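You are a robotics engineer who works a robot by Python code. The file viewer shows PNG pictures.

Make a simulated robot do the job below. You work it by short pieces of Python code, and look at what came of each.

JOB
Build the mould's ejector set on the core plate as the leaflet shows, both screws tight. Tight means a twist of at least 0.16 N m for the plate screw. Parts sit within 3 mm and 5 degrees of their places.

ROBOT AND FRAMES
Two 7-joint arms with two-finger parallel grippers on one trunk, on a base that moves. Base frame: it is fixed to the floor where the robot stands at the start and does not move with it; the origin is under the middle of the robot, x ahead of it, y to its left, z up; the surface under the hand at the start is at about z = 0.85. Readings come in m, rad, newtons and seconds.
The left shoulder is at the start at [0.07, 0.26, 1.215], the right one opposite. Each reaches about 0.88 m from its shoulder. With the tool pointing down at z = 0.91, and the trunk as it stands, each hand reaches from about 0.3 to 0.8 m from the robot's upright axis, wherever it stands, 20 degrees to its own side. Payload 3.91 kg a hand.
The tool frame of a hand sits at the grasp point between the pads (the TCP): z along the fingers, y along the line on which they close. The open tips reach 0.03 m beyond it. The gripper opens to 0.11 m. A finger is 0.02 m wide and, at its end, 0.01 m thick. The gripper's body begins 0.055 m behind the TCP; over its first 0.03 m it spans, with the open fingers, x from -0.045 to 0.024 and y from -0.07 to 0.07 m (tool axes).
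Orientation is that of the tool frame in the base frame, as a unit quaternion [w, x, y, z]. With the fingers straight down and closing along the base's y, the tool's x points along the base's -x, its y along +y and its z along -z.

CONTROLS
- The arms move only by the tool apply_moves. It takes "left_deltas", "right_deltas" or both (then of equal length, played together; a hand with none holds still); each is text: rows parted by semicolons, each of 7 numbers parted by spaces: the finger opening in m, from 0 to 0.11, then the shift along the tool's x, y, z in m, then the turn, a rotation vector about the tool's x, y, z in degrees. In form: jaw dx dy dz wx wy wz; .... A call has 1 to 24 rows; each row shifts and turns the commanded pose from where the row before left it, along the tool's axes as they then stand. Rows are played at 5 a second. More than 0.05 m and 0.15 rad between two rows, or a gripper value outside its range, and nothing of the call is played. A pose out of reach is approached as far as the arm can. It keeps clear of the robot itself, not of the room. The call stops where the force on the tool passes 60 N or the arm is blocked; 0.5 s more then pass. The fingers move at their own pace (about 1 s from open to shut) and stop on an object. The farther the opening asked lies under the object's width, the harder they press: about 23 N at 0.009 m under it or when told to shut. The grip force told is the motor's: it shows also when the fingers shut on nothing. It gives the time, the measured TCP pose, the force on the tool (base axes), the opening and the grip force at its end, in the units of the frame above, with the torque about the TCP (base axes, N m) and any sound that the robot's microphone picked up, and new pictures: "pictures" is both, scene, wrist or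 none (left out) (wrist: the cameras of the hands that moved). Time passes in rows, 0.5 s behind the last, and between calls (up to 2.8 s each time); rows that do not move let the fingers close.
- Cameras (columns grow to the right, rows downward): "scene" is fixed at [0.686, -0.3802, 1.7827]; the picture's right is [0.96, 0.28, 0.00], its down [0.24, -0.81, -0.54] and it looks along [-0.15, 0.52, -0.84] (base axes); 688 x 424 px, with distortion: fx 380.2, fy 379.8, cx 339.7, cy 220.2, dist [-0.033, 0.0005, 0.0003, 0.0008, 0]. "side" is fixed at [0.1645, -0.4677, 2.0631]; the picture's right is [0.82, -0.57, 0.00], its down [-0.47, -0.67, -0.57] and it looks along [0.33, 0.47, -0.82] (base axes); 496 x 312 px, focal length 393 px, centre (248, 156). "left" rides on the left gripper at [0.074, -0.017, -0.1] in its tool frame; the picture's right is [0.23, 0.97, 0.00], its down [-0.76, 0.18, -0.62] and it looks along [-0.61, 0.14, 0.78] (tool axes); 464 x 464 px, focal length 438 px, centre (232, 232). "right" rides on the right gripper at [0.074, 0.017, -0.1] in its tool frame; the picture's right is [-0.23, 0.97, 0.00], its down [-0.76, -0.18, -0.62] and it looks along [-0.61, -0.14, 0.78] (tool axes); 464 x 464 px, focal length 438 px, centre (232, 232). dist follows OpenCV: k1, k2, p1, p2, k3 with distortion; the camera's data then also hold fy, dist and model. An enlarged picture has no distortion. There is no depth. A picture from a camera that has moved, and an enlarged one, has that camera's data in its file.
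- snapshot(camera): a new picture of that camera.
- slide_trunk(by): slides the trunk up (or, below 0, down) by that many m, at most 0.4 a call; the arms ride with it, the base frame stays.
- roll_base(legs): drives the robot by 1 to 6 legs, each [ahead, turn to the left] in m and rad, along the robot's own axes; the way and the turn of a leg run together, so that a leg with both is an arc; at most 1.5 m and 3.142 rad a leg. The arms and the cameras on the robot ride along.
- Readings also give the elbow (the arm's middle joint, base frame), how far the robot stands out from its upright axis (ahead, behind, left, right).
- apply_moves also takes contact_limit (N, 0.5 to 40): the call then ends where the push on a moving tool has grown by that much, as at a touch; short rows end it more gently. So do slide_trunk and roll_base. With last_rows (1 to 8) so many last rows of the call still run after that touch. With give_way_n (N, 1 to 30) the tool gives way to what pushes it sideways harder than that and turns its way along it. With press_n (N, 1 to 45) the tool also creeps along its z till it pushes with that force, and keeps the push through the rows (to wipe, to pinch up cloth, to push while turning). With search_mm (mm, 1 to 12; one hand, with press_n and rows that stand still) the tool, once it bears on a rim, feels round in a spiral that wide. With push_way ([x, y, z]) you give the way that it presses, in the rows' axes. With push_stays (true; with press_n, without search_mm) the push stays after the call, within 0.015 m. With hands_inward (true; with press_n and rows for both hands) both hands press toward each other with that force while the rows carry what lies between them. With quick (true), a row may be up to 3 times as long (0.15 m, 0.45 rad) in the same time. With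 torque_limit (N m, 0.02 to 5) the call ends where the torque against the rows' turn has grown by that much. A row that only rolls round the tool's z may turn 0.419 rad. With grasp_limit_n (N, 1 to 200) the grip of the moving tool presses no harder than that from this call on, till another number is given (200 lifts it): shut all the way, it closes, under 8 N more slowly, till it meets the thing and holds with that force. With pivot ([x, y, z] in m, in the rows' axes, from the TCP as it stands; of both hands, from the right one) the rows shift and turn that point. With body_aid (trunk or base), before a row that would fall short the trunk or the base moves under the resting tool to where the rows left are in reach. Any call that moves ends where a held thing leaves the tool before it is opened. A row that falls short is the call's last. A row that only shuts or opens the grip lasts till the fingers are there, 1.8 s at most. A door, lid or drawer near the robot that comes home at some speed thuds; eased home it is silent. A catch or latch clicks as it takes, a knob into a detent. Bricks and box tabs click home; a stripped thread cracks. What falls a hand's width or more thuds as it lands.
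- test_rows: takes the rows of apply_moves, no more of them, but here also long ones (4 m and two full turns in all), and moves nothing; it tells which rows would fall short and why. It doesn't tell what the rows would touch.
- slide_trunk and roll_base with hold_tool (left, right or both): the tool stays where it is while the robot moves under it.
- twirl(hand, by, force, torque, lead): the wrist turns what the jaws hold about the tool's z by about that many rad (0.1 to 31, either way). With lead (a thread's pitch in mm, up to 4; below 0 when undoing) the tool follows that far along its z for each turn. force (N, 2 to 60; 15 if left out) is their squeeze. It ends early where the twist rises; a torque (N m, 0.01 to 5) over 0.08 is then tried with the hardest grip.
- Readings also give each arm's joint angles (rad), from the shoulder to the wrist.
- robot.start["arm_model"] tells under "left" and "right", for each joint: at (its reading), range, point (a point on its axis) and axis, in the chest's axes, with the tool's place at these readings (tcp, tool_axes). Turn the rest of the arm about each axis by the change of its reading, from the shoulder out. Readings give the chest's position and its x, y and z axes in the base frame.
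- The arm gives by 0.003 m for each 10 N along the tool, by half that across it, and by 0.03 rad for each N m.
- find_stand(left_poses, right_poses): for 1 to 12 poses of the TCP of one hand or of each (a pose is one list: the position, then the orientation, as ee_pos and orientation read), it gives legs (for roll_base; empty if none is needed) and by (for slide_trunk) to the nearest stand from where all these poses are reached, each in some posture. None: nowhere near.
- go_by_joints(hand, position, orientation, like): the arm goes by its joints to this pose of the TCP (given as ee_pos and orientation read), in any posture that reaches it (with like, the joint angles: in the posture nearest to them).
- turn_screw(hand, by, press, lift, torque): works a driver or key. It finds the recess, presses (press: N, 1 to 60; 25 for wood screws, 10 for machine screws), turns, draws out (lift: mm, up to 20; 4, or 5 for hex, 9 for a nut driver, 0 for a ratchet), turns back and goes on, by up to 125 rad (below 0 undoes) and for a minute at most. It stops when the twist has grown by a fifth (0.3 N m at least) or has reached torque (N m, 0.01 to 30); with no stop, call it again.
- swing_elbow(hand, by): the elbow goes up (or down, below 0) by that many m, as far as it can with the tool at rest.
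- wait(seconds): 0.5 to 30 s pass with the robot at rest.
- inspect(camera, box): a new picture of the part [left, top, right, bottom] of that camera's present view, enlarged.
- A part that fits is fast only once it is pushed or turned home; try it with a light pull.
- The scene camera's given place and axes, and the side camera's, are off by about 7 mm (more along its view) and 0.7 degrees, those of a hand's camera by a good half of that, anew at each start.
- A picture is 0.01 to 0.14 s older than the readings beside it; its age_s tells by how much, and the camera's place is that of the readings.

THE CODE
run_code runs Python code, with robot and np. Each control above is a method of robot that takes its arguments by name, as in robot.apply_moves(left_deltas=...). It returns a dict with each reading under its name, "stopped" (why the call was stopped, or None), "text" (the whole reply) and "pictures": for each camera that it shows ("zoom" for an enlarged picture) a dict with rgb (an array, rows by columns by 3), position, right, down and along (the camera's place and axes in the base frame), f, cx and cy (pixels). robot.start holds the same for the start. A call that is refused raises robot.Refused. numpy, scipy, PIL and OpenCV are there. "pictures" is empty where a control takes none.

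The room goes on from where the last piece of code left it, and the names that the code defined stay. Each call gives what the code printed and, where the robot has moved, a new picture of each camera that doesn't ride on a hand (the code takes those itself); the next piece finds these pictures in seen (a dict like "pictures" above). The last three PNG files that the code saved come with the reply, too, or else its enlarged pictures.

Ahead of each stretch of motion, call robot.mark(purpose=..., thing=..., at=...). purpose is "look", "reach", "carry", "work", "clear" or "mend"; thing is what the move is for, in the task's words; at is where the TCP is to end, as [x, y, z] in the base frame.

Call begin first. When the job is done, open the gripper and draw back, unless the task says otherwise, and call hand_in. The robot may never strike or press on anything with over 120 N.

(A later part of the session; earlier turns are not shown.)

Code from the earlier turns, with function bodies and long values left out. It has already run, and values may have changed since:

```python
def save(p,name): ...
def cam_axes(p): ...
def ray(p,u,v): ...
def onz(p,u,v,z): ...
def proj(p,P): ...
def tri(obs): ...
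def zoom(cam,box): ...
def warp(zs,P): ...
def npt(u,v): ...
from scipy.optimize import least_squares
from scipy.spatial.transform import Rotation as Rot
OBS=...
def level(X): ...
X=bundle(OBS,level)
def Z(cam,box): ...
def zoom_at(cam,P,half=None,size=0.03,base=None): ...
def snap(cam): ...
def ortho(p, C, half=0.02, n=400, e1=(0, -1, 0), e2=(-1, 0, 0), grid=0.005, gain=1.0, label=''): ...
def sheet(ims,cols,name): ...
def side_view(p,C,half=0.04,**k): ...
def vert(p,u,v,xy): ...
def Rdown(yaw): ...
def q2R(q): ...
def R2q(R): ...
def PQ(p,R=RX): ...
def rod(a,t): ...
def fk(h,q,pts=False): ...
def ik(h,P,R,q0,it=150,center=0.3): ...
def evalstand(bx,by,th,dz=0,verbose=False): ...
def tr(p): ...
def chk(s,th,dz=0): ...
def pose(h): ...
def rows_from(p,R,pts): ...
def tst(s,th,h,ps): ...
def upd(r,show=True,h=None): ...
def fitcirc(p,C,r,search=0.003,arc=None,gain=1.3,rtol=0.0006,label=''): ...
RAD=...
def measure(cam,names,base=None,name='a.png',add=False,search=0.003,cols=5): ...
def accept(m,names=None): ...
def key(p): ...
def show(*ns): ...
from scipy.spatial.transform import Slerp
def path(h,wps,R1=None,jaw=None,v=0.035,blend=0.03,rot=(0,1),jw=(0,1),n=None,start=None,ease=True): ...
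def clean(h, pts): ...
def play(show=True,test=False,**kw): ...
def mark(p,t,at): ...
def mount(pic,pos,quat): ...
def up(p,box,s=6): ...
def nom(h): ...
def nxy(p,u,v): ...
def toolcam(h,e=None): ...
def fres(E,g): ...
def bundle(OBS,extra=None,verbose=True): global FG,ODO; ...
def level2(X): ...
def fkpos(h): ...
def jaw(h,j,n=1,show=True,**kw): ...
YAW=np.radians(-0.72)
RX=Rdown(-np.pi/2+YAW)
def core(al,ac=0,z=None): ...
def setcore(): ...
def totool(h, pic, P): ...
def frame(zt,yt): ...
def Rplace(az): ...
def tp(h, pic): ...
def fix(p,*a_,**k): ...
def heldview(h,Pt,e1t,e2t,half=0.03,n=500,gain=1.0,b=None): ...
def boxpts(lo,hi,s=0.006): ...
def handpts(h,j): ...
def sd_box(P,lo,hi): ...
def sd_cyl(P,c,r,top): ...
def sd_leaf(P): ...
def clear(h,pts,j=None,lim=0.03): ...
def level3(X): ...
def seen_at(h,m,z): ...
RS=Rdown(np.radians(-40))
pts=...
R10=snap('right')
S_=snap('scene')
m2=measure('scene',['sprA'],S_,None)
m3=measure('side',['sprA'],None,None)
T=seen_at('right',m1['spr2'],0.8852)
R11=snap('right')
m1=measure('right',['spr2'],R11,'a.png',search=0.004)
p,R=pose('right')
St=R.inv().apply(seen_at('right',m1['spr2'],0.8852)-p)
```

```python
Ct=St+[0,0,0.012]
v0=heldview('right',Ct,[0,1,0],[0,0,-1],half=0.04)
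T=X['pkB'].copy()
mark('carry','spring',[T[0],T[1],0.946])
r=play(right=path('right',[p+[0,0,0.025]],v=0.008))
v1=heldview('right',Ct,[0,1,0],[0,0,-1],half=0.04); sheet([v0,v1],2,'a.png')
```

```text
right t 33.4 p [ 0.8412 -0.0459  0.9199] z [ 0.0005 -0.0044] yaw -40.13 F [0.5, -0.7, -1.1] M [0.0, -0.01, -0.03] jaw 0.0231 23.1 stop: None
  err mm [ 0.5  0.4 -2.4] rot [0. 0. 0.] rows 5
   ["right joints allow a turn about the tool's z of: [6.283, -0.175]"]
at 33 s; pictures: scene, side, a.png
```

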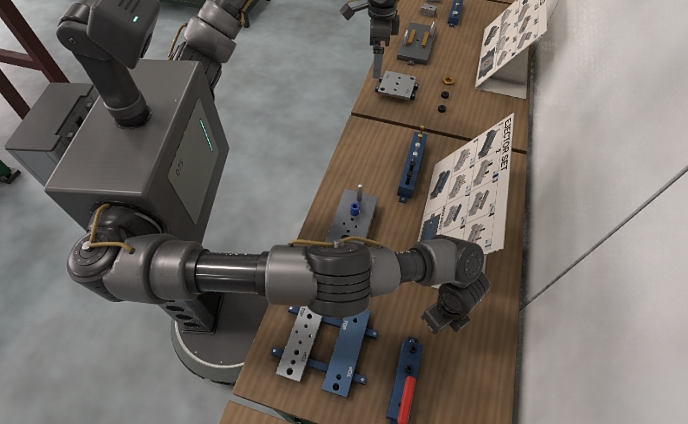

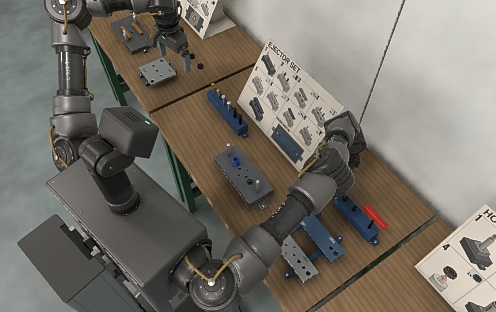

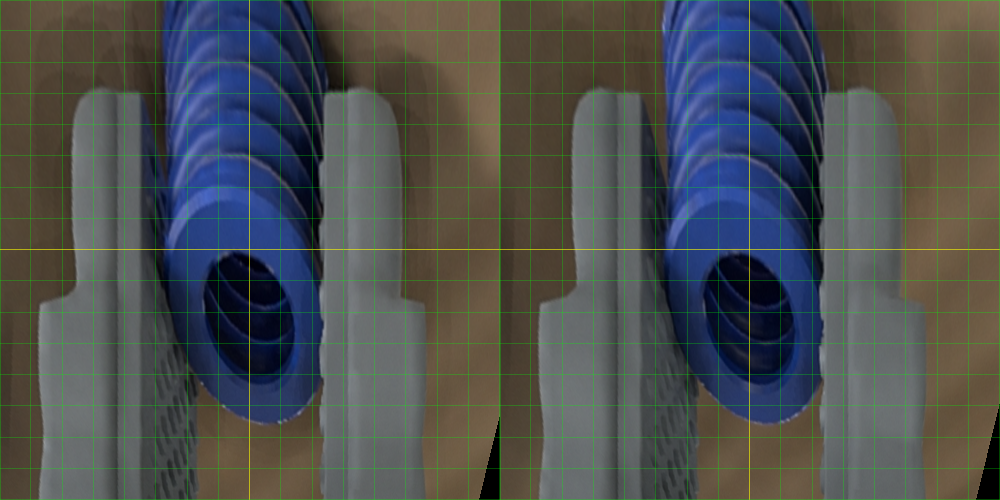

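```python
p,R=pose('right'); T=X['pkB'].copy(); T[2]=0.976
pts=path('right',[[p[0],p[1],0.985],[0.66,0.085,0.995],[T[0],T[1],0.993],T],RX,v=0.022,blend=[0.045,0.05,0.015],rot=(0.3,0.85))
clear('right',pts,0.023)
mark('carry','spring',[T[0],T[1],0.946])
r=play(right=pts)
R12=snap('right'); save(R12,'b.png')
v1=heldview('right',Ct,[0,1,0],[0,0,-1],half=0.04,b=R12); sheet([v0,v1],2,'c.png')
m1=measure('right',['pkB','hsA','hsB','hbF','hbN'],R12,'a.png',cols=5)
```

```text
clear mm {('body', 'leaf'): 28, ('fing', 'postB'): 22}
right t 37.8 p [0.5666 0.1095 0.9772] z [-0.0028  0.0028] yaw -90.65 F [0.7, 0.1, -0.6] M [0.01, 0.02, 0.0] jaw 0.0231 23.2 stop: None
  err mm [-0.4  0.7  1.2] rot [0.16 0.16 0.07] rows 20
   ["right joints allow a turn about the tool's z of: [4.189, -1.92]"]
hsA out of view
hbF out of view
at 38 s; pictures: scene, side, b.png, c.png, a.png
```

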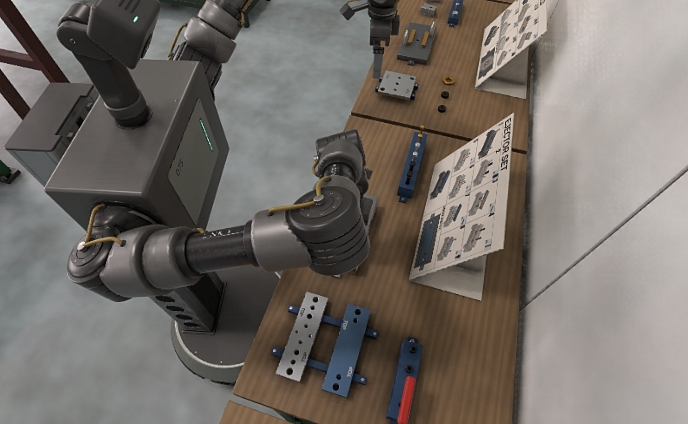

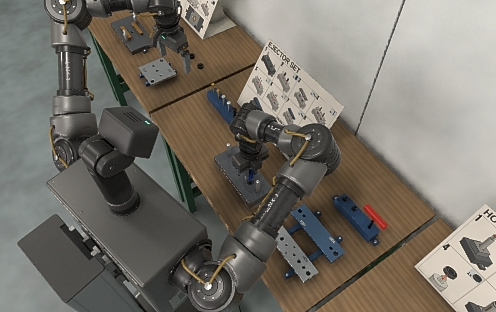

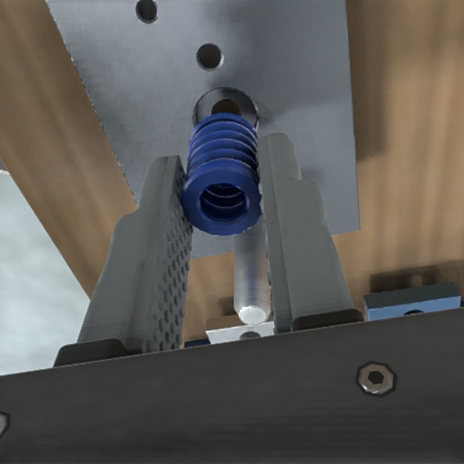

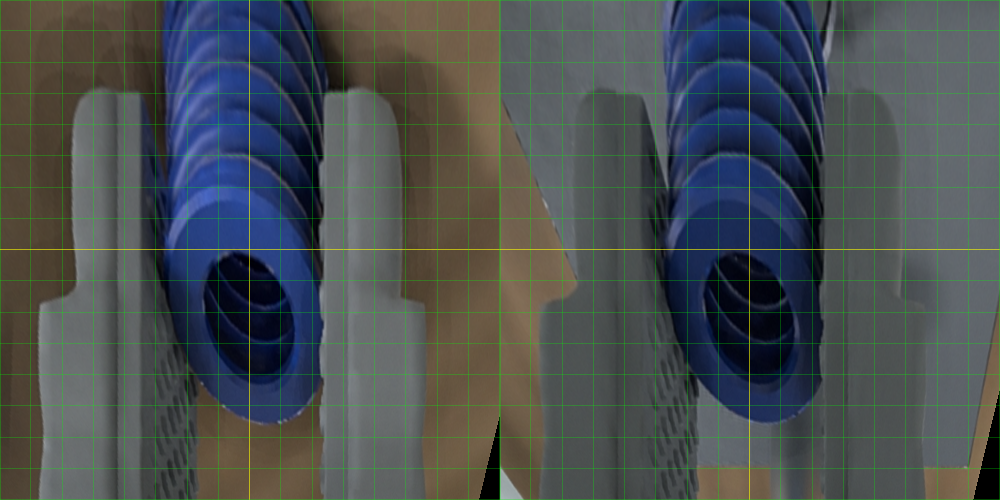

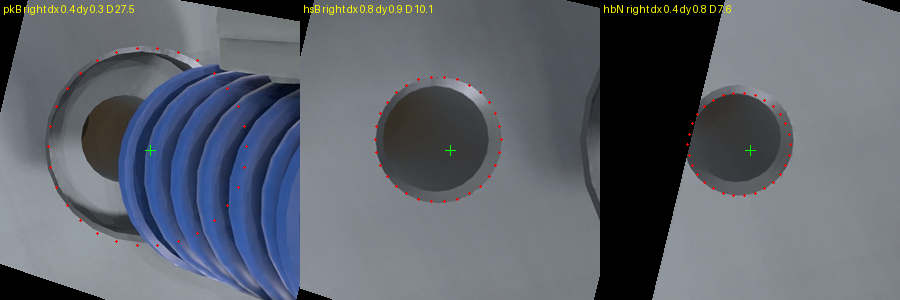

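```python
accept(m1,['hsB'])
p,R=pose('right')
PK=seen_at('right',m1['hsB'],X['hsB'][2])+X['pkB']-X['hsB']
B=p+R.apply(St+[0,0,0.035]); zz=tp('right',zoom_at('right',B,size=0.025,base=R12))
Pb,uv,im=fitcirc(zz,B,0.0123,arc=(130,255),search=0.0015,rtol=0.0001); Pk2,uv,im2=fitcirc(zz,PK,0.01355,arc=(115,285),search=0.0015,rtol=0.0001); sheet([im,im2],2,'a.png')
print(PK,Pk2,B,Pb)
```

```text
[0.56629835 0.1088026  0.90504321] [0.56571817 0.10854249 0.90504321] [0.56606265 0.10972966 0.93010072] [0.56627013 0.11014942 0.93010072]
at 38 s; pictures: a.png
```

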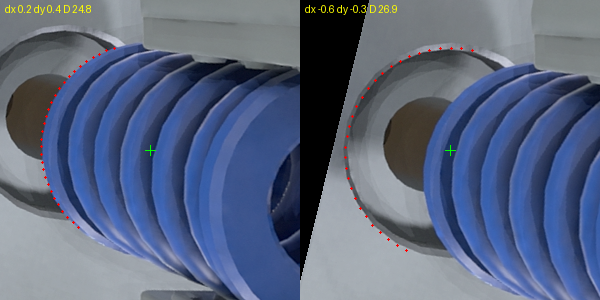

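```python
d=PK-(B+Pb)/2; dz=d[2]; d[2]=0; print(d,dz)
mark('carry','spring',p+d+[0,0,dz-0.006])
r=play(right=path('right',[p+d+[0,0,dz+0.008],p+d+[0,0,dz-0.008]],v=0.005,blend=0.004),contact_limit=4)
print('went down',(p-pose('right')[0])[2])
R9=snap('right'); zz=zoom_at('right',X['pkB']+[0,0,0.01],size=0.03,base=R9); save(zz,'a.png')
```

```text
[ 0.00013196 -0.00113694  0.        ] -0.02505750167810672
right t 40.4 p [0.5665 0.107  0.9463] z [-0.0014  0.0014] yaw -90.65 F [0.2, -0.4, -0.3] M [-0.01, -0.05, 0.02] jaw 0.0231 22.8 stop: stopped in row 9 (right hand): the force on the tool changed by as much as was asked; the commanded pose now lies on the row's line, as far along as the tool got
  err mm [-0.2 -1.4  2.2] rot [-0.08 -0.08  0.  ] rows 9
   ["right joints allow a turn about the tool's z of: [4.189, -1.92]", "stopped in row 9 (right hand): the force on the tool changed by as much as was asked; the commanded pose now lies on the row's line, as far along as the tool got"]
went down 0.030899999999999928
at 40 s; pictures: scene, side, a.png
```

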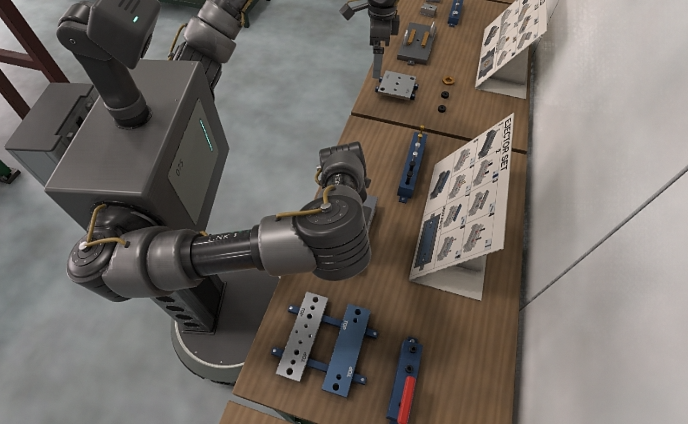

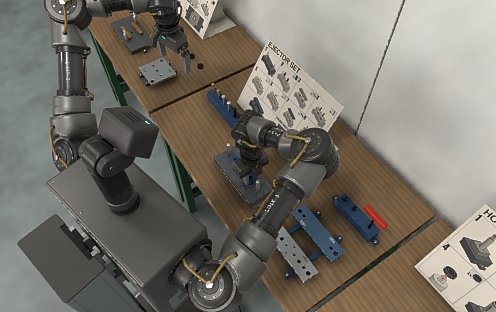

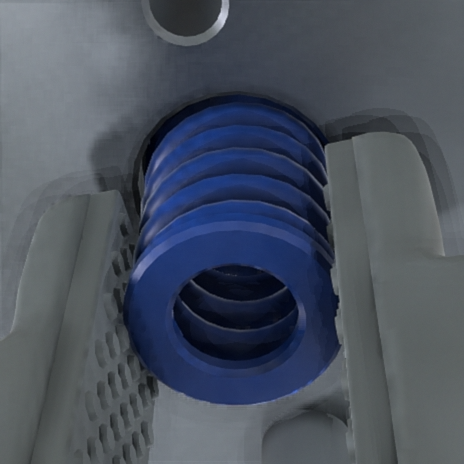

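```python
p,R=pose('right')
mark('clear','spring',p+[0,0,0.07])
r=jaw('right',0.036)
bundle(OBS,level3,verbose=False)
GC=(X['g1']+X['g2'])/2; print(GC,np.degrees(np.arctan2(*(X['g1']-X['g2'])[:2])))
T=GC.copy(); T[2]=0.95
pts=path('right',[p+[0,0,0.085],[T[0],T[1],1.02],T],RX,0.082,v=0.04,blend=[0.035,0.06],jw=(0.15,0.7))
clear('right',pts)
mark('reach','grey ejector plate',[T[0],T[1],0.891])
r=play(right=pts)
R13=snap('right'); save(R13,'b.png')
RAD.update(gk1=.007,gk2=.007,gp1=.0051,gp2=.0051,gb1=.0041,gb2=.0041,gs1=.0058,gs2=.0058,g1=.008,g2=.008)
m1=measure('right',['gk1','gp1','gb1','gb2','gp2','gk2','gs2','g2'],R13,'a.png',cols=4)
```

```text
right t 41.2 p [0.5666 0.1072 0.9461] z [-0.0014  0.0014] yaw -90.65 F [-0.2, -0.2, -0.7] M [0.0, 0.01, 0.02] jaw 0.0355 0.0 stop: None
[ 0.53925793 -0.15597426  0.87631449] 0.6664178393970686
clear mm {('fing', 'core'): 24, ('fing', 'postB'): 29}
right t 44.3 p [ 0.5398 -0.156   0.9497] z [-0.     -0.0028] yaw -90.57 F [0.0, -0.7, 0.4] M [0.03, 0.0, 0.0] jaw 0.0817 0.0 stop: None
  err mm [ 0.5 -0.  -0.3] rot [-0.16  0.    0.15] rows 12
   ["right joints allow a turn about the tool's z of: [4.189, -1.745]"]
gk1 out of view
at 44 s; pictures: scene, side, b.png, a.png
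```

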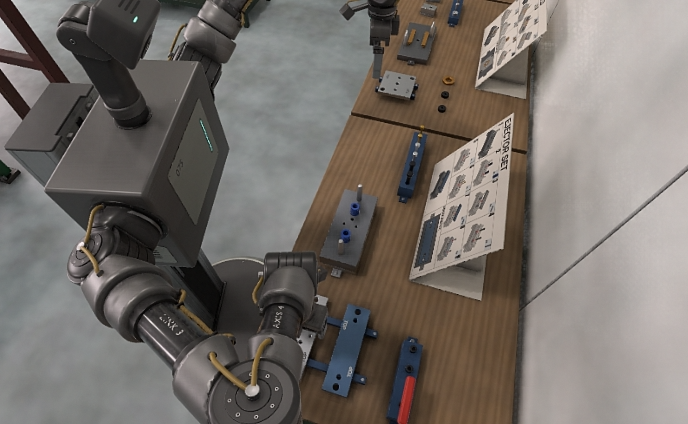

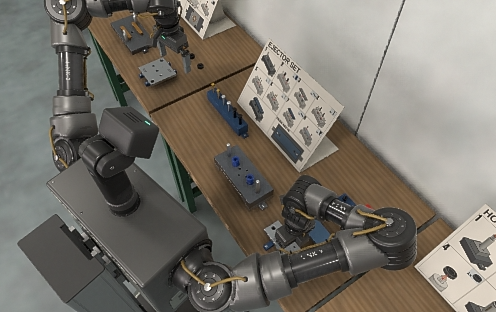

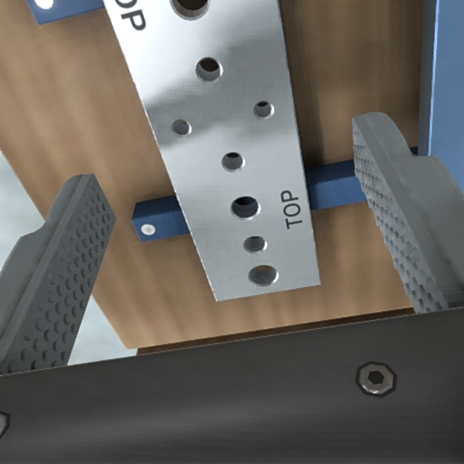

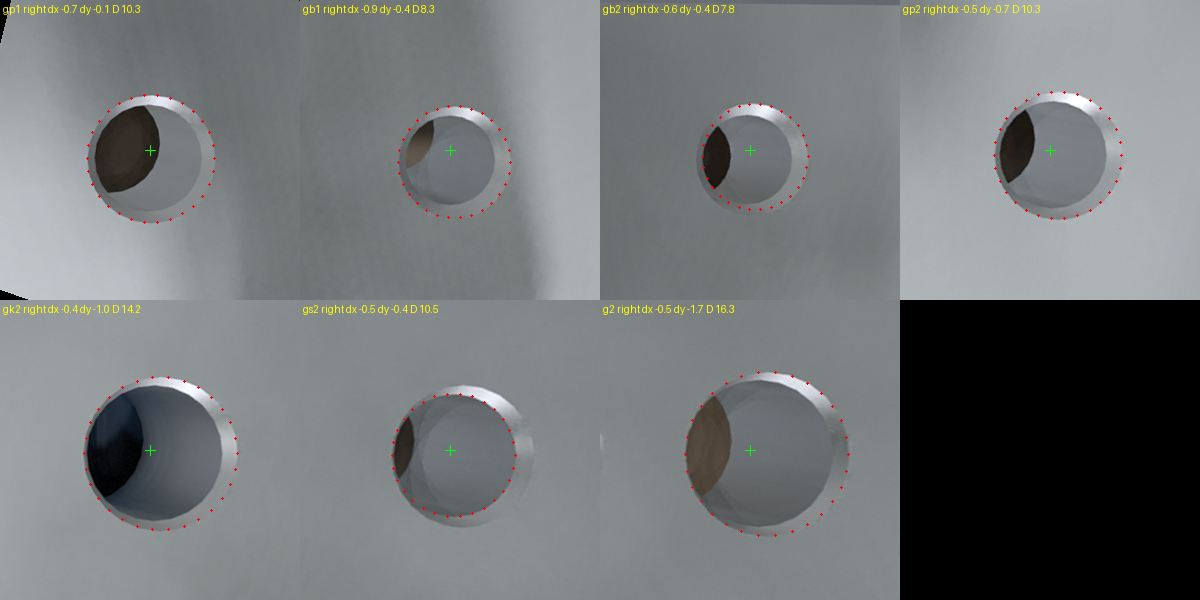

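```python
accept(m1,['gp1','gb1','gp2','gk2','g2'])
bundle(OBS,level3); show('g1','g2','postA','postB','u1','u2')
zt=X['g1'][2]
c=(seen_at('right',m1['gp1'],zt)+seen_at('right',m1['gp2'],zt))/2; print(c)
T=c.copy(); T[2]=0.8905
mark('reach','grey ejector plate',T)
r=play(right=path('right',[[T[0],T[1],0.925],T],RX,v=0.016))
r=jaw('right',0.0)
R14=snap('right'); save(R14,'b.png')
m1=measure('right',['gp1','gb1','gb2','gp2','gk2'],R14,'a.png',cols=5)
```

```text
cost 70.0 odo [ 0.39 -0.26 -0.53] finger [ 9.71  0.88 29.97] fres 0.8
scene [ 2.  -1.  -4.3] [ 0.04  0.29 -0.51]
side [-2.3 -3.4 -5. ] [-0.03 -0.16 -0.28]
right [ 2.4 -2.6  5.1] [-0.24  0.04  0.13]
left [4.7 1.4 9.9] [0.1  0.2  0.09]
nz [('r', [-0.0, 0.3, -0.1, -0.6, -0.1, -0.3]), ('r', [-0.8, -0.9, -0.2, 0.5, -0.4, -0.1]), ('r', [0.5, 0.1, 0.0, -0.0, 0.2, 0.0]), ('r', [-0.1, 0.6, 0.2, -0.4, -0.1, -0.1]), ('r', [-0.4, 0.4, 0.2, -0.2, -0.1, -0.2])]
[('r_c1', 'side', [-0.9, 2.7]), ('kr1', 'side', [1.2, -3.5])]
g1 [ 0.5401 -0.066   0.8771]
g2 [ 0.5382 -0.2461  0.8772]
postA [0.569  0.2441 0.9693]
postB [0.5668 0.064  0.9693]
u1 [ 0.6503 -0.0671  0.8785]
u2 [ 0.6479 -0.247   0.8785]
[ 0.5380556  -0.15690015  0.87706966]
right t 45.8 p [ 0.5379 -0.1559  0.8915] z [-0.0042  0.0043] yaw -91.14 F [-0.6, -0.3, -0.1] M [-0.01, 0.02, 0.01] jaw 0.0817 0.1 stop: None
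  err mm [-0.2  1.   1. ] rot [ 0.24  0.24 -0.41] rows 6
   ["right joints allow a turn about the tool's z of: [4.189, -1.745]"]
right t 47.1 p [ 0.5378 -0.1571  0.8906] z [-0.0014  0.0071] yaw -90.97 F [0.7, 0.0, 1.4] M [-0.03, 0.32, -0.1] jaw 0.058 22.5 stop: None
at 47 s; pictures: scene, side, b.png, a.png
```

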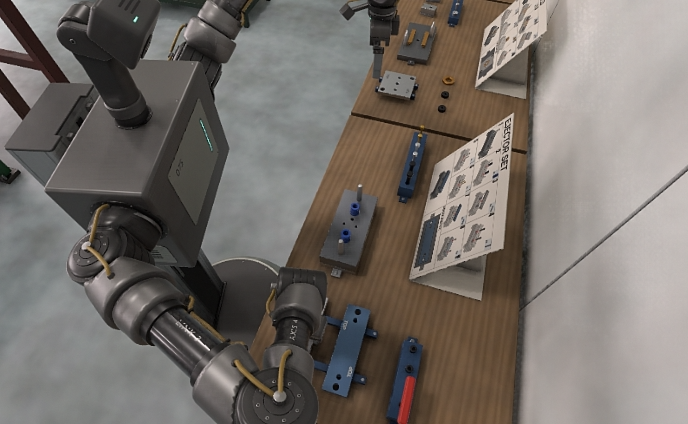

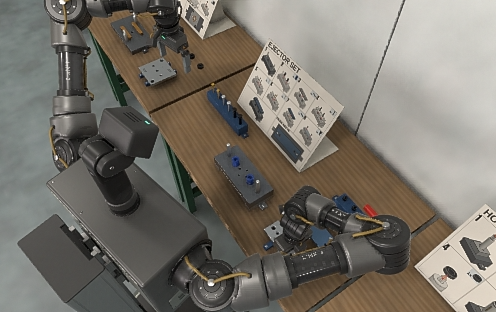

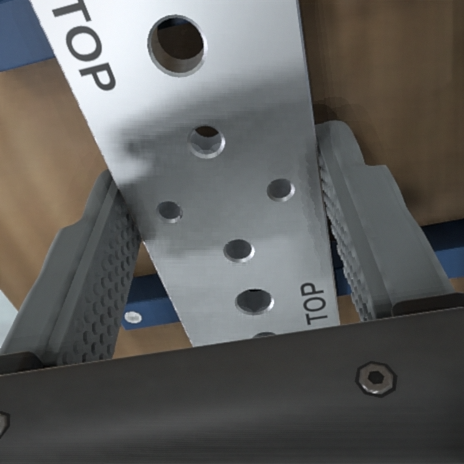

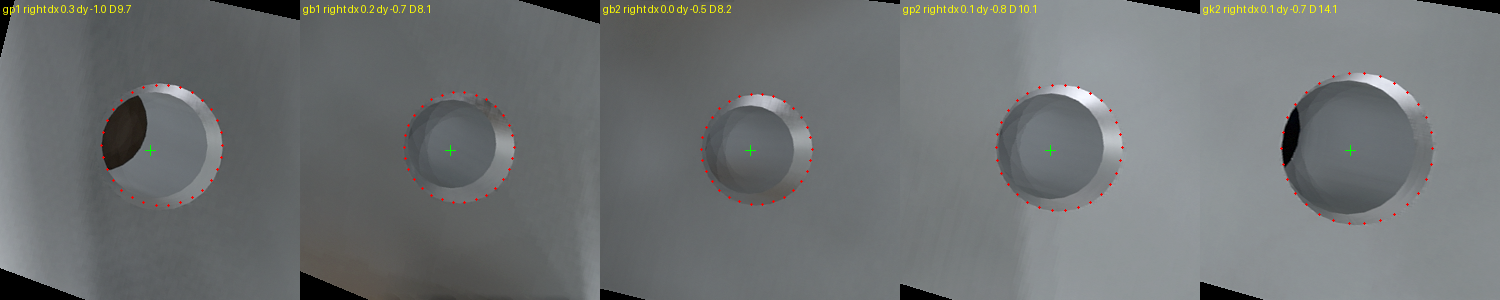

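```python
GM={'gk1':(0,.045),'gp1':(0,.02),'gb1':(-.017,0),'gb2':(.017,0),'gp2':(0,-.02),'gk2':(0,-.045)}
RAD.update(gk1=.0071,gk2=.0071)
def plate_pose(h,c0,R0_,model=GM,name='a.png',search=0.0015,b=None,flat=False):
    b=snap(h) if b is None else b; ims=[]; ob=[]
    for nm,(x,y) in model.items():
        P=c0+R0_.apply([x,y,0]); u,v=proj(tp(h,b),P)
        if not(10<u<454 and 10<v<335): continue
        z=tp(h,zoom_at(h,P,size=RAD[nm]+search+0.006,base=b)); Q,uv,im=fitcirc(z,P,RAD[nm],search=search,label=nm,rtol=0.0002); ims.append(im); ob.append((z,uv,np.array([x,y,0])))
    sheet(ims,min(6,len(ims)),name)
    def res(x):
        Rr=Rot.from_rotvec(x[3:])*R0_
        return np.concatenate([(proj(z,x[:3]+Rr.apply(m))-uv)/z['f']*0.13/0.0001 for z,uv,m in ob]+[x[3:5]/(0.002 if flat else 0.05)])
    s=least_squares(res,np.concatenate([c0,np.zeros(3)]),x_scale=0.001,loss='soft_l1')
    Rr=Rot.from_rotvec(s.x[3:])*R0_
    print('plate centre',np.round(s.x[:3],4),'rot deg',np.round(np.degrees(Rr.as_rotvec()),2),'res(0.1mm)',np.round(np.abs(s.fun).max(),1))
    return s.x[:3],Rr
p,R=pose('right')
c,Rg=plate_pose('right',np.array([p[0],p[1],0.877]),Rot.from_euler('z',YAW),name='a.png')
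ct,Rt=R.inv().apply(c-p),R.inv()*Rg
CC=core(0); mark('carry','grey ejector plate',[CC[0],CC[1],0.958])
r=play(right=path('right',[p+[0,0,0.03]],v=0.01))
p,R=pose('right')
c,Rg=plate_pose('right',p+R.apply(ct),R*Rt,name='b.png')
ct2,Rt2=R.inv().apply(c-p),R.inv()*Rg; print(ct,ct2,np.degrees((Rt.inv()*Rt2).as_rotvec()))
```

```text
plate centre [ 0.5379 -0.1567  0.8781] rot deg [ 0.41  0.34 -0.86] res(0.1mm) 1.8
right t 49.0 p [ 0.5374 -0.1561  0.9206] z [-0.0042  0.0071] yaw -90.97 F [0.2, 0.0, -10.3] M [0.0, -0.03, 0.01] jaw 0.0578 22.9 stop: None
  err mm [-0.4  1.   0. ] rot [0.   0.16 0.  ] rows 5
   ["right joints allow a turn about the tool's z of: [4.189, -1.745]"]
plate centre [ 0.5375 -0.1558  0.9079] rot deg [ 0.3   0.29 -0.86] res(0.1mm) 1.6
[0.00032506 0.00011854 0.01252039] [0.00025054 0.00011849 0.01266173] [-0.11033738 -0.20977279 -0.00655834]
at 49 s; pictures: scene, side, a.png, b.png
```

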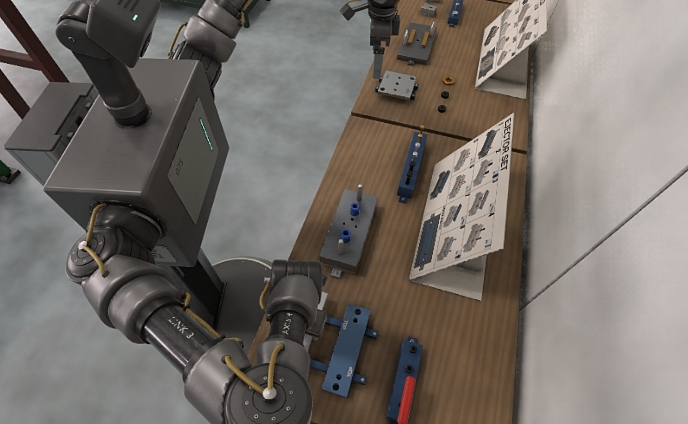

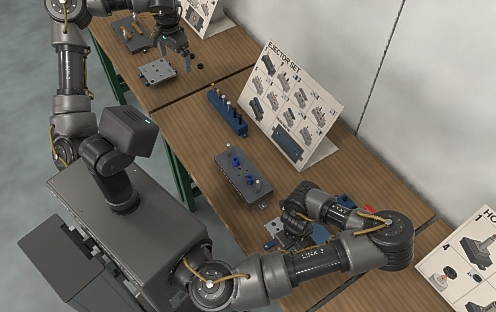

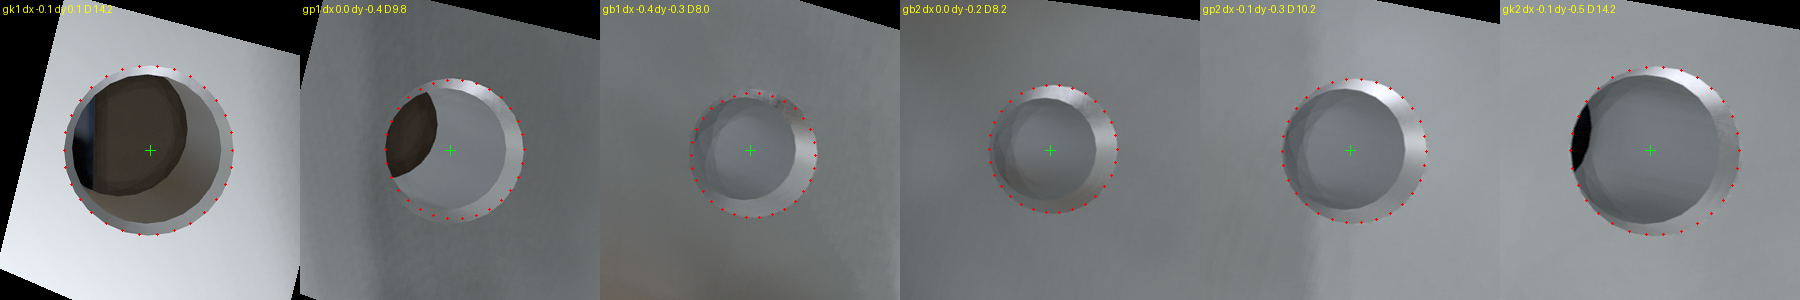

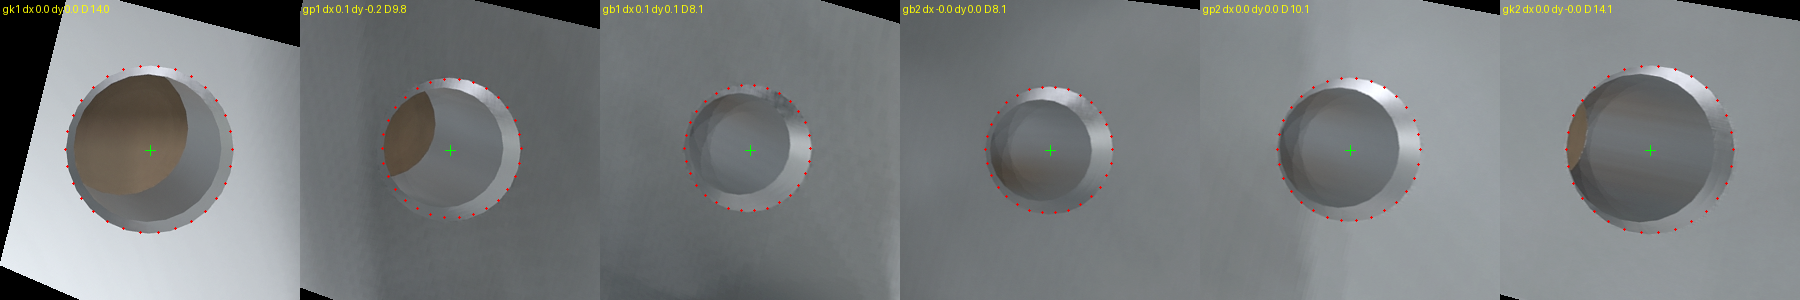

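```python
YAW=-np.arctan2(*(X['postA']-X['postB'])[:2]); RX=Rdown(-np.pi/2+YAW); print(np.degrees(YAW))
Rt=Rot.from_rotvec(Rt2.as_rotvec()); Rgoal=Rot.from_euler('z',YAW)*Rt.inv()
print(np.degrees((Rgoal*RX.inv()).as_rotvec()))
Rgoal=Slerp([0,1],Rot.concatenate([Rgoal,RX]))(0.5)
T=core(0,0,0.9925)-Rgoal.apply(ct2)
pts=path('right',[[p[0],p[1],1.03],[T[0],T[1],1.03],T],Rgoal,v=0.024,blend=[0.06,0.02])
mark('carry','grey ejector plate',[T[0],T[1],0.958])
r=play(right=pts)
p,R=pose('right'); R15=snap('right'); save(R15,'b.png')
c,Rg=plate_pose('right',p+R.apply(ct2),R*Rt2,name='a.png',b=R15)
print(R.inv().apply(c-p),core(0))
save(zoom_at('side',core(0,0,0.98),size=0.10),'c.png')
```

```text
-0.6830032158872115
[ 0.1044885  -0.05206529 -0.10958012]
right t 54.1 p [0.5673 0.1559 1.0039] z [ 0.0056 -0.0029] yaw -90.97 F [0.2, 0.5, -9.9] M [0.01, 0.06, 0.02] jaw 0.0578 22.8 stop: None
  err mm [-0.5  2.1 -1.3] rot [-0.22 -0.3  -0.23] rows 20
   ["right joints allow a turn about the tool's z of: [4.189, -2.094]"]
plate centre [0.5675 0.1562 0.9915] rot deg [-0.03 -0.58 -0.88] res(0.1mm) 1.4
[0.00037697 0.00016516 0.01241059] [0.56789584 0.15405418 0.90496979]
at 54 s; pictures: scene, side, b.png, a.png, c.png
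```

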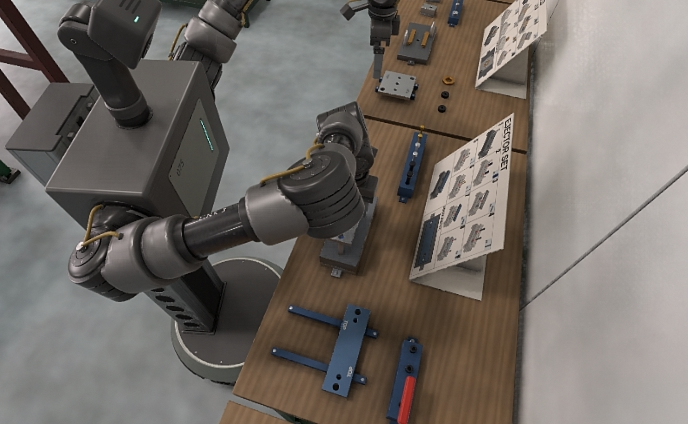

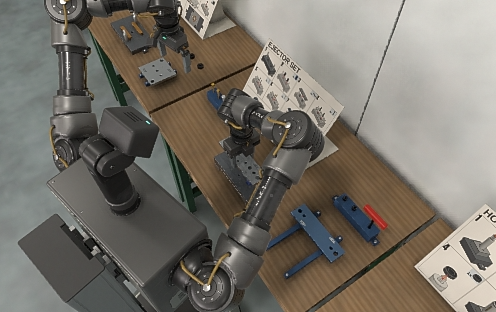

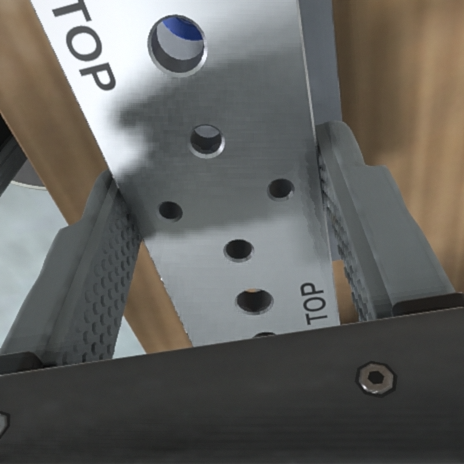

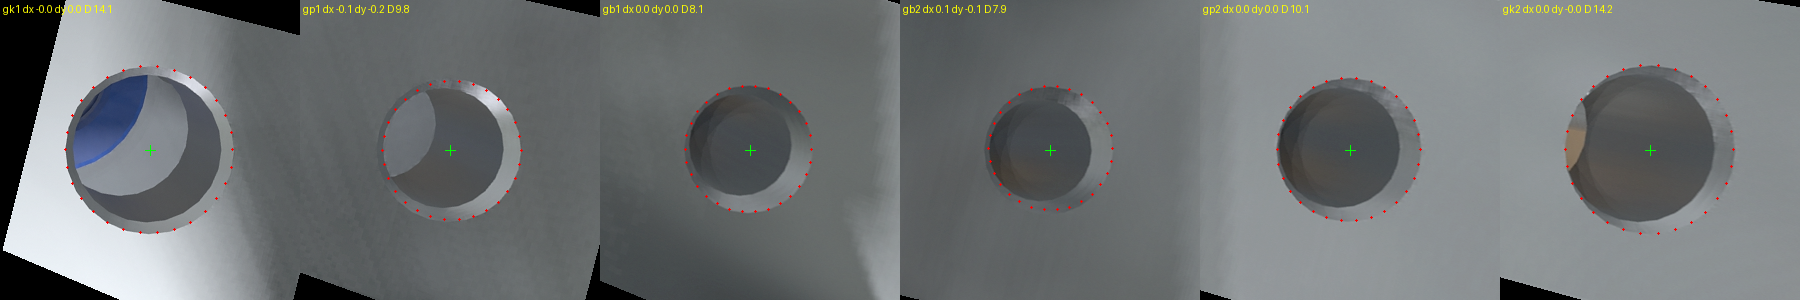

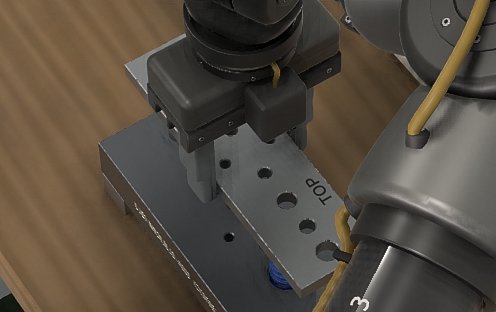

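```python
def best(h,pic=None,show=True):
    p,R=pose(h); pic=snap(h) if pic is None else pic
    pc=np.array(pic['position'])-R.apply(nom(h)[0]); pf=fkpos(h)
    if show: print('ee',np.round(p,4),'cam',np.round(pc,4),'fk',np.round(pf,4))
    return (p+pc)/2
best('right',R15)
ims=[];D_=snap('side'); S_=snap('scene')
for nm,(x,y),rr in (('gk2',(0,-.045),.0071),('gp2',(0,-.02),.0051),('gb1',(-.017,0),.0041)):
    P=core(y,x,c[2]); z=zoom_at('side',P,size=0.02,base=D_); Q,uv,im=fitcirc(z,P,rr,label=nm+' side',gain=1.6); ims.append(im)
P=core(-.09,0,c[2]); z=zoom_at('scene',P,size=0.03,base=S_); Q,uv,im=fitcirc(z,P,.0081,label='g2 scene',gain=1.6); ims.append(im)
sheet(ims,4,'a.png'); save(zoom_at('scene',core(-.07,0,0.96),size=0.05,base=S_),'b.png')
```

```text
ee [0.5673 0.1559 1.0039] cam [0.567  0.1551 1.0048] fk [0.5677 0.1548 1.0062]
at 54 s; pictures: a.png, b.png
```

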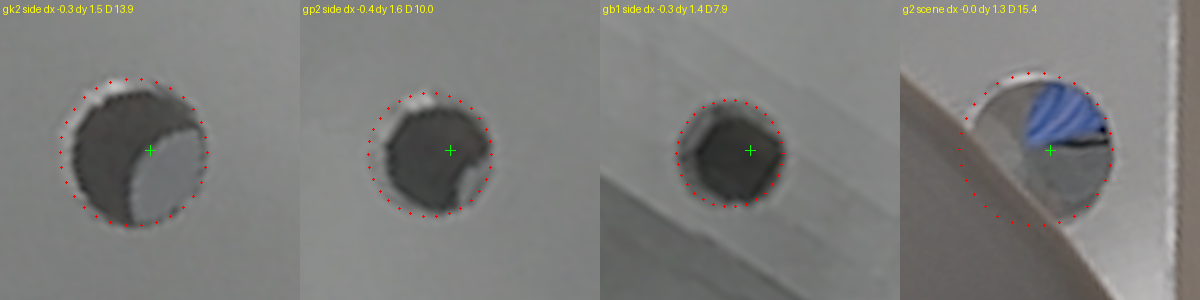

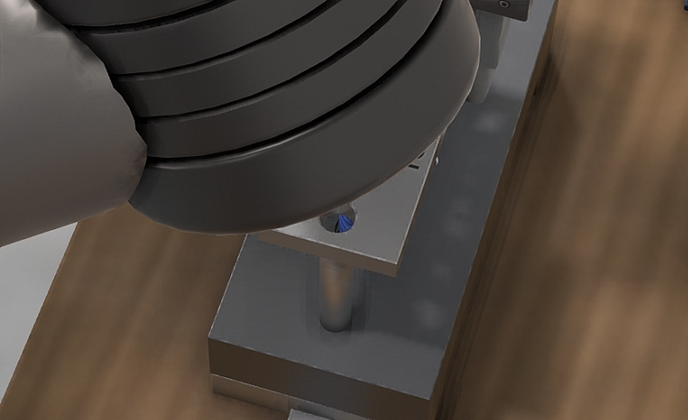

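```python
p,R=pose('right'); d=np.array([0.0004,-0.001,0]); Rn=Rot.from_rotvec(np.radians([0.1,0.35,0.2]))*R
mark('carry','grey ejector plate',p+d+[0,0,-0.047])
r=play(right=path('right',[p+d+[0,0,-0.006],p+d+[0,0,-0.051]],Rn,v=0.005,blend=0.003,rot=(0,0.15)),contact_limit=9)
print('went down',(p-pose('right')[0])[2])
save(zoom_at('scene',core(-.07,0,0.94),size=0.05),'b.png'); save(zoom_at('side',core(0,0,0.95),size=0.10),'c.png')
```

```text
right t 57.2 p [0.5674 0.1527 0.9614] z [-0.0057  0.    ] yaw -90.49 F [-1.0, -0.5, -8.1] M [0.04, -0.02, -0.06] jaw 0.0578 23.1 stop: stopped in row 13 (right hand): the force on the tool changed by as much as was asked; the commanded pose now lies on the row's line, as far along as the tool got
  err mm [-0.3 -2.2  8.5] rot [0.07 0.3  0.29] rows 13
   ["right joints allow a turn about the tool's z of: [4.189, -2.094]", "stopped in row 13 (right hand): the force on the tool changed by as much as was asked; the commanded pose now lies on the row's line, as far along as the tool got"]
went down 0.04249999999999998
at 57 s; pictures: scene, side, b.png, c.png
```

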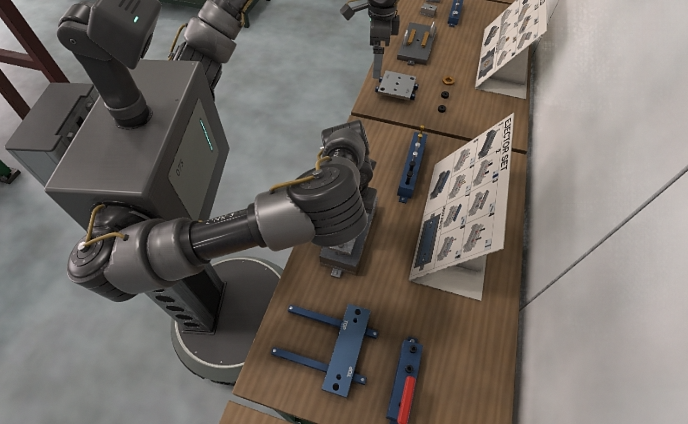

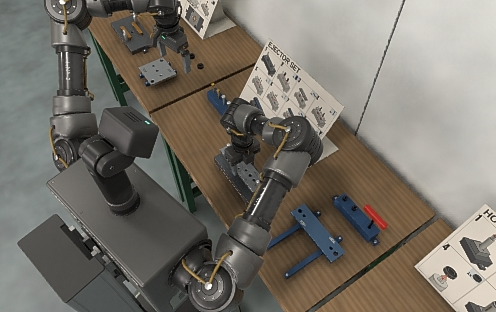

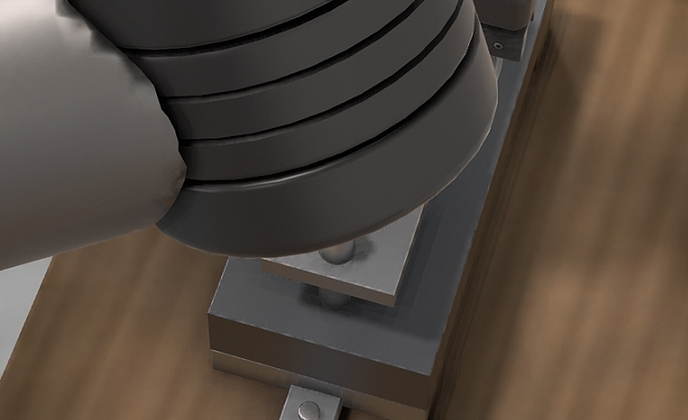

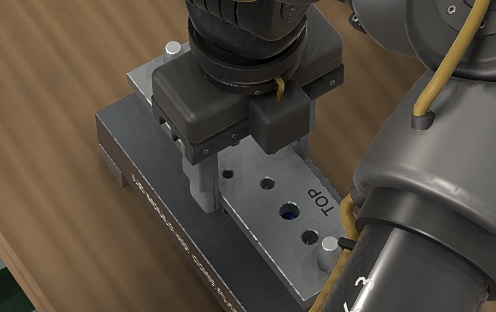

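```python
p,R=pose('right')
mark('carry','grey ejector plate',p+[0,0,-0.003])
r=play(right=path('right',[p+[0,0,-0.003]],v=0.002))
```

```text
right t 57.7 p [0.5674 0.1527 0.9613] z [-0.0028  0.    ] yaw -90.49 F [-0.9, -0.7, -4.0] M [0.12, 0.01, -0.01] jaw 0.0578 23.2 stop: None
  err mm [0.  0.  2.9] rot [-0.   -0.16 -0.  ] rows 2
   ["right joints allow a turn about the tool's z of: [4.189, -2.094]"]
at 58 s; pictures: scene, side
```

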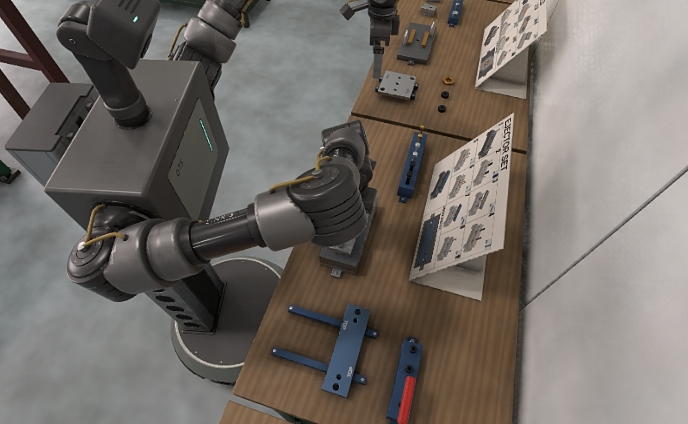

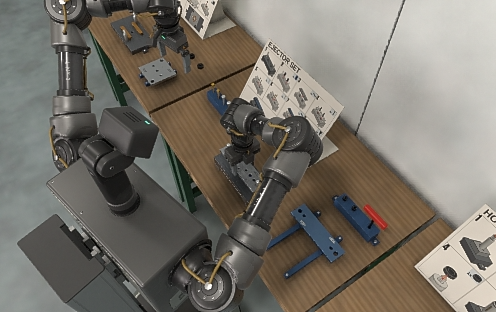

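```python
p,R=pose('right')
mark('clear','grey ejector plate',p+[0,0,0.06])
r=jaw('right',0.082)
UC=(X['u1']+X['u2'])/2; T=UC.copy(); T[2]=0.96
ptsR=path('right',[p+[0,0,0.07],[T[0],T[1],1.02],T],RX,v=0.04,blend=[0.03,0.06],n=19)
TL=X['k1'].copy(); TL[2]=0.995
ptsL=path('left',[[TL[0],TL[1],1.09],TL],RX,0.036,v=0.04,blend=0.06,rot=(0,0.9),n=19)
clear('right',ptsR); clear('left',ptsL+[(TL-[0,0,0.035],RX,0.036)],lim=0.04)
play(right=ptsR,left=ptsL,test=True)
```

```text
right t 59.2 p [0.567  0.1528 0.9612] z [-0.0057  0.    ] yaw -90.49 F [0.8, 0.6, 0.0] M [-0.01, 0.04, 0.01] jaw 0.0819 0.0 stop: None
clear mm {('fing', 'postB'): 29}
clear mm {('fing', 'pins'): 8}
19 every row is in reach
at 59 s; pictures: scene, side
```

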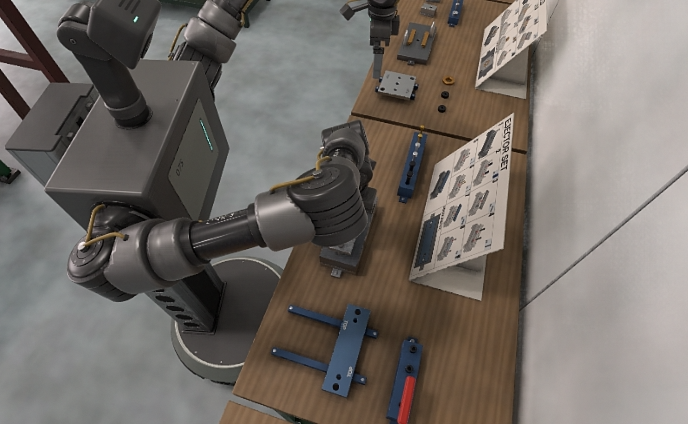

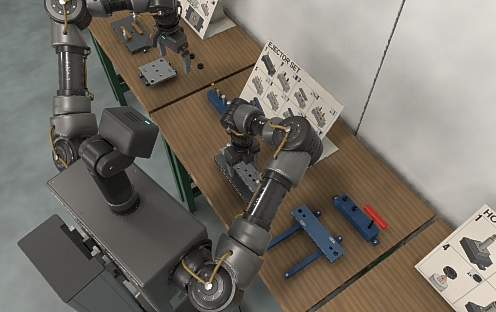

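```python
mark('reach','black return pin',[TL[0],TL[1],0.961])
r=play(right=ptsR,left=ptsL)
L2=snap('left'); R16=snap('right'); sheet([L2['rgb'],R16['rgb']],2,'b.png')
m1=measure('left',['k1','k2'],L2,'a.png',search=0.004)
S_=snap('scene'); D_=snap('side')
sheet([zoom_at('scene',core(0,0,0.94),size=0.11,base=S_)['rgb']],1,'c.png')
```

```text
left t 63.5 p [0.6901 0.3518 0.9953] z [0.0028 0.0028] yaw -90.65 F [-0.2, -0.1, 0.6] M [0.02, 0.0, 0.01] jaw 0.0362 0.1 stop: None
right t 63.5 p [ 0.6494 -0.1559  0.9563] z [ 0.0028 -0.    ] yaw -90.49 F [-0.7, 0.3, -0.5] M [0.02, -0.02, 0.0] jaw 0.0819 0.0 stop: None
  err mm [ 0.  -1.1  0.3] rot [ 0.16 -0.16  0.03] rows 19
  err mm [ 0.3  1.2 -3.7] rot [-0.   -0.16  0.2 ] rows 19
   ["left joints allow a turn about the tool's z of: [4.014, -2.269]", "right joints allow a turn about the tool's z of: [4.538, -1.396]"]
k2 out of view
at 64 s; pictures: scene, side, b.png, a.png, c.png
```

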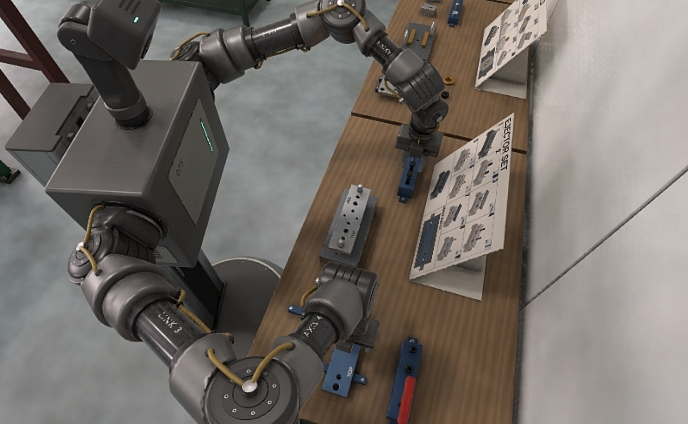

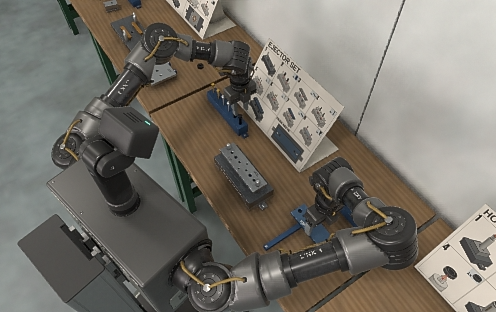

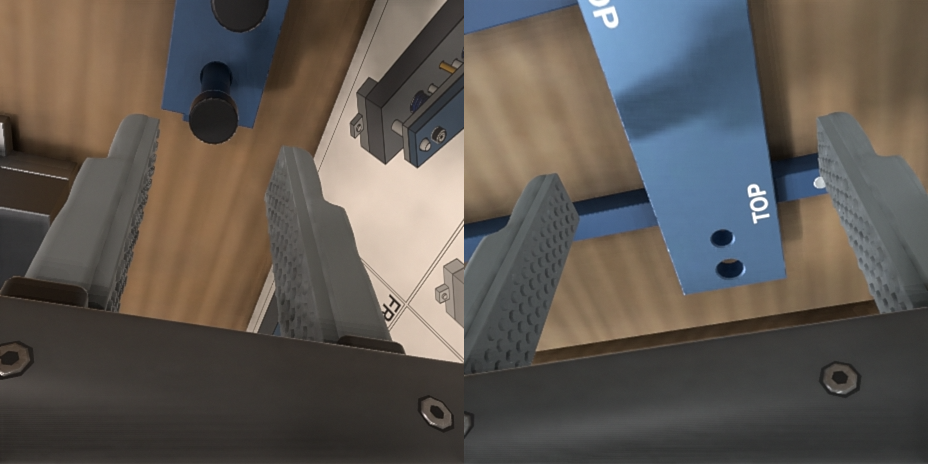

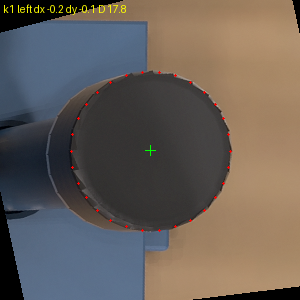

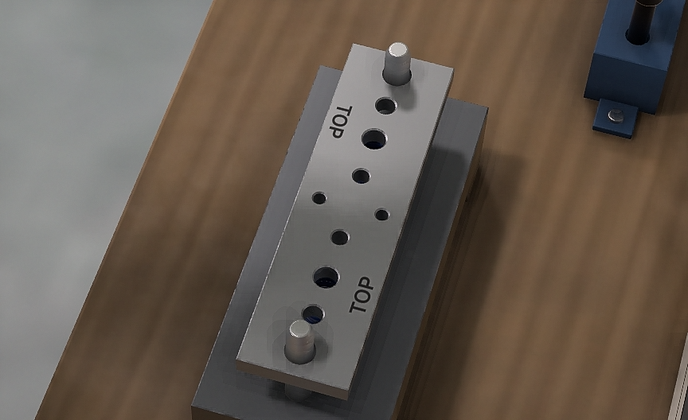

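```python
accept(m1)
HM={'HkA':(0,.045,.0071),'HsA':(0,.02,.0051),'HbN':(-.017,0,.0041),'HbF':(.017,0,.0041),'HsB':(0,-.02,.0051),'HkB':(0,-.045,.0071),'HtA':(0,.068,.006),'HtB':(0,-.068,.006)}
for n,(x,y,rr) in HM.items(): X[n]=core(y,x,0.9455); RAD[n]=rr
ma=measure('scene',list(HM),S_,'a.png',cols=8,search=0.002); mb=measure('side',list(HM),D_,'b.png',cols=8,search=0.002)
for n in HM: print(n,np.round((tri([(fix(ma[n][0]),*ma[n][1:3]),(fix(mb[n][0]),*mb[n][1:3])])[0]-X[n])*1e3,1))
```

```text
HkA [0.3 0.6 1.5]
HsA [0.4 0.5 1.7]
HbN [0.3 0.4 1.8]
HbF [0.4 0.4 1.7]
HsB [0.4 0.3 1.9]
HkB [0.4 0.1 1.6]
HtA [0.3 0.6 1.5]
HtB [0.4 0.4 1.9]
at 64 s; pictures: none, as the robot has not moved
```

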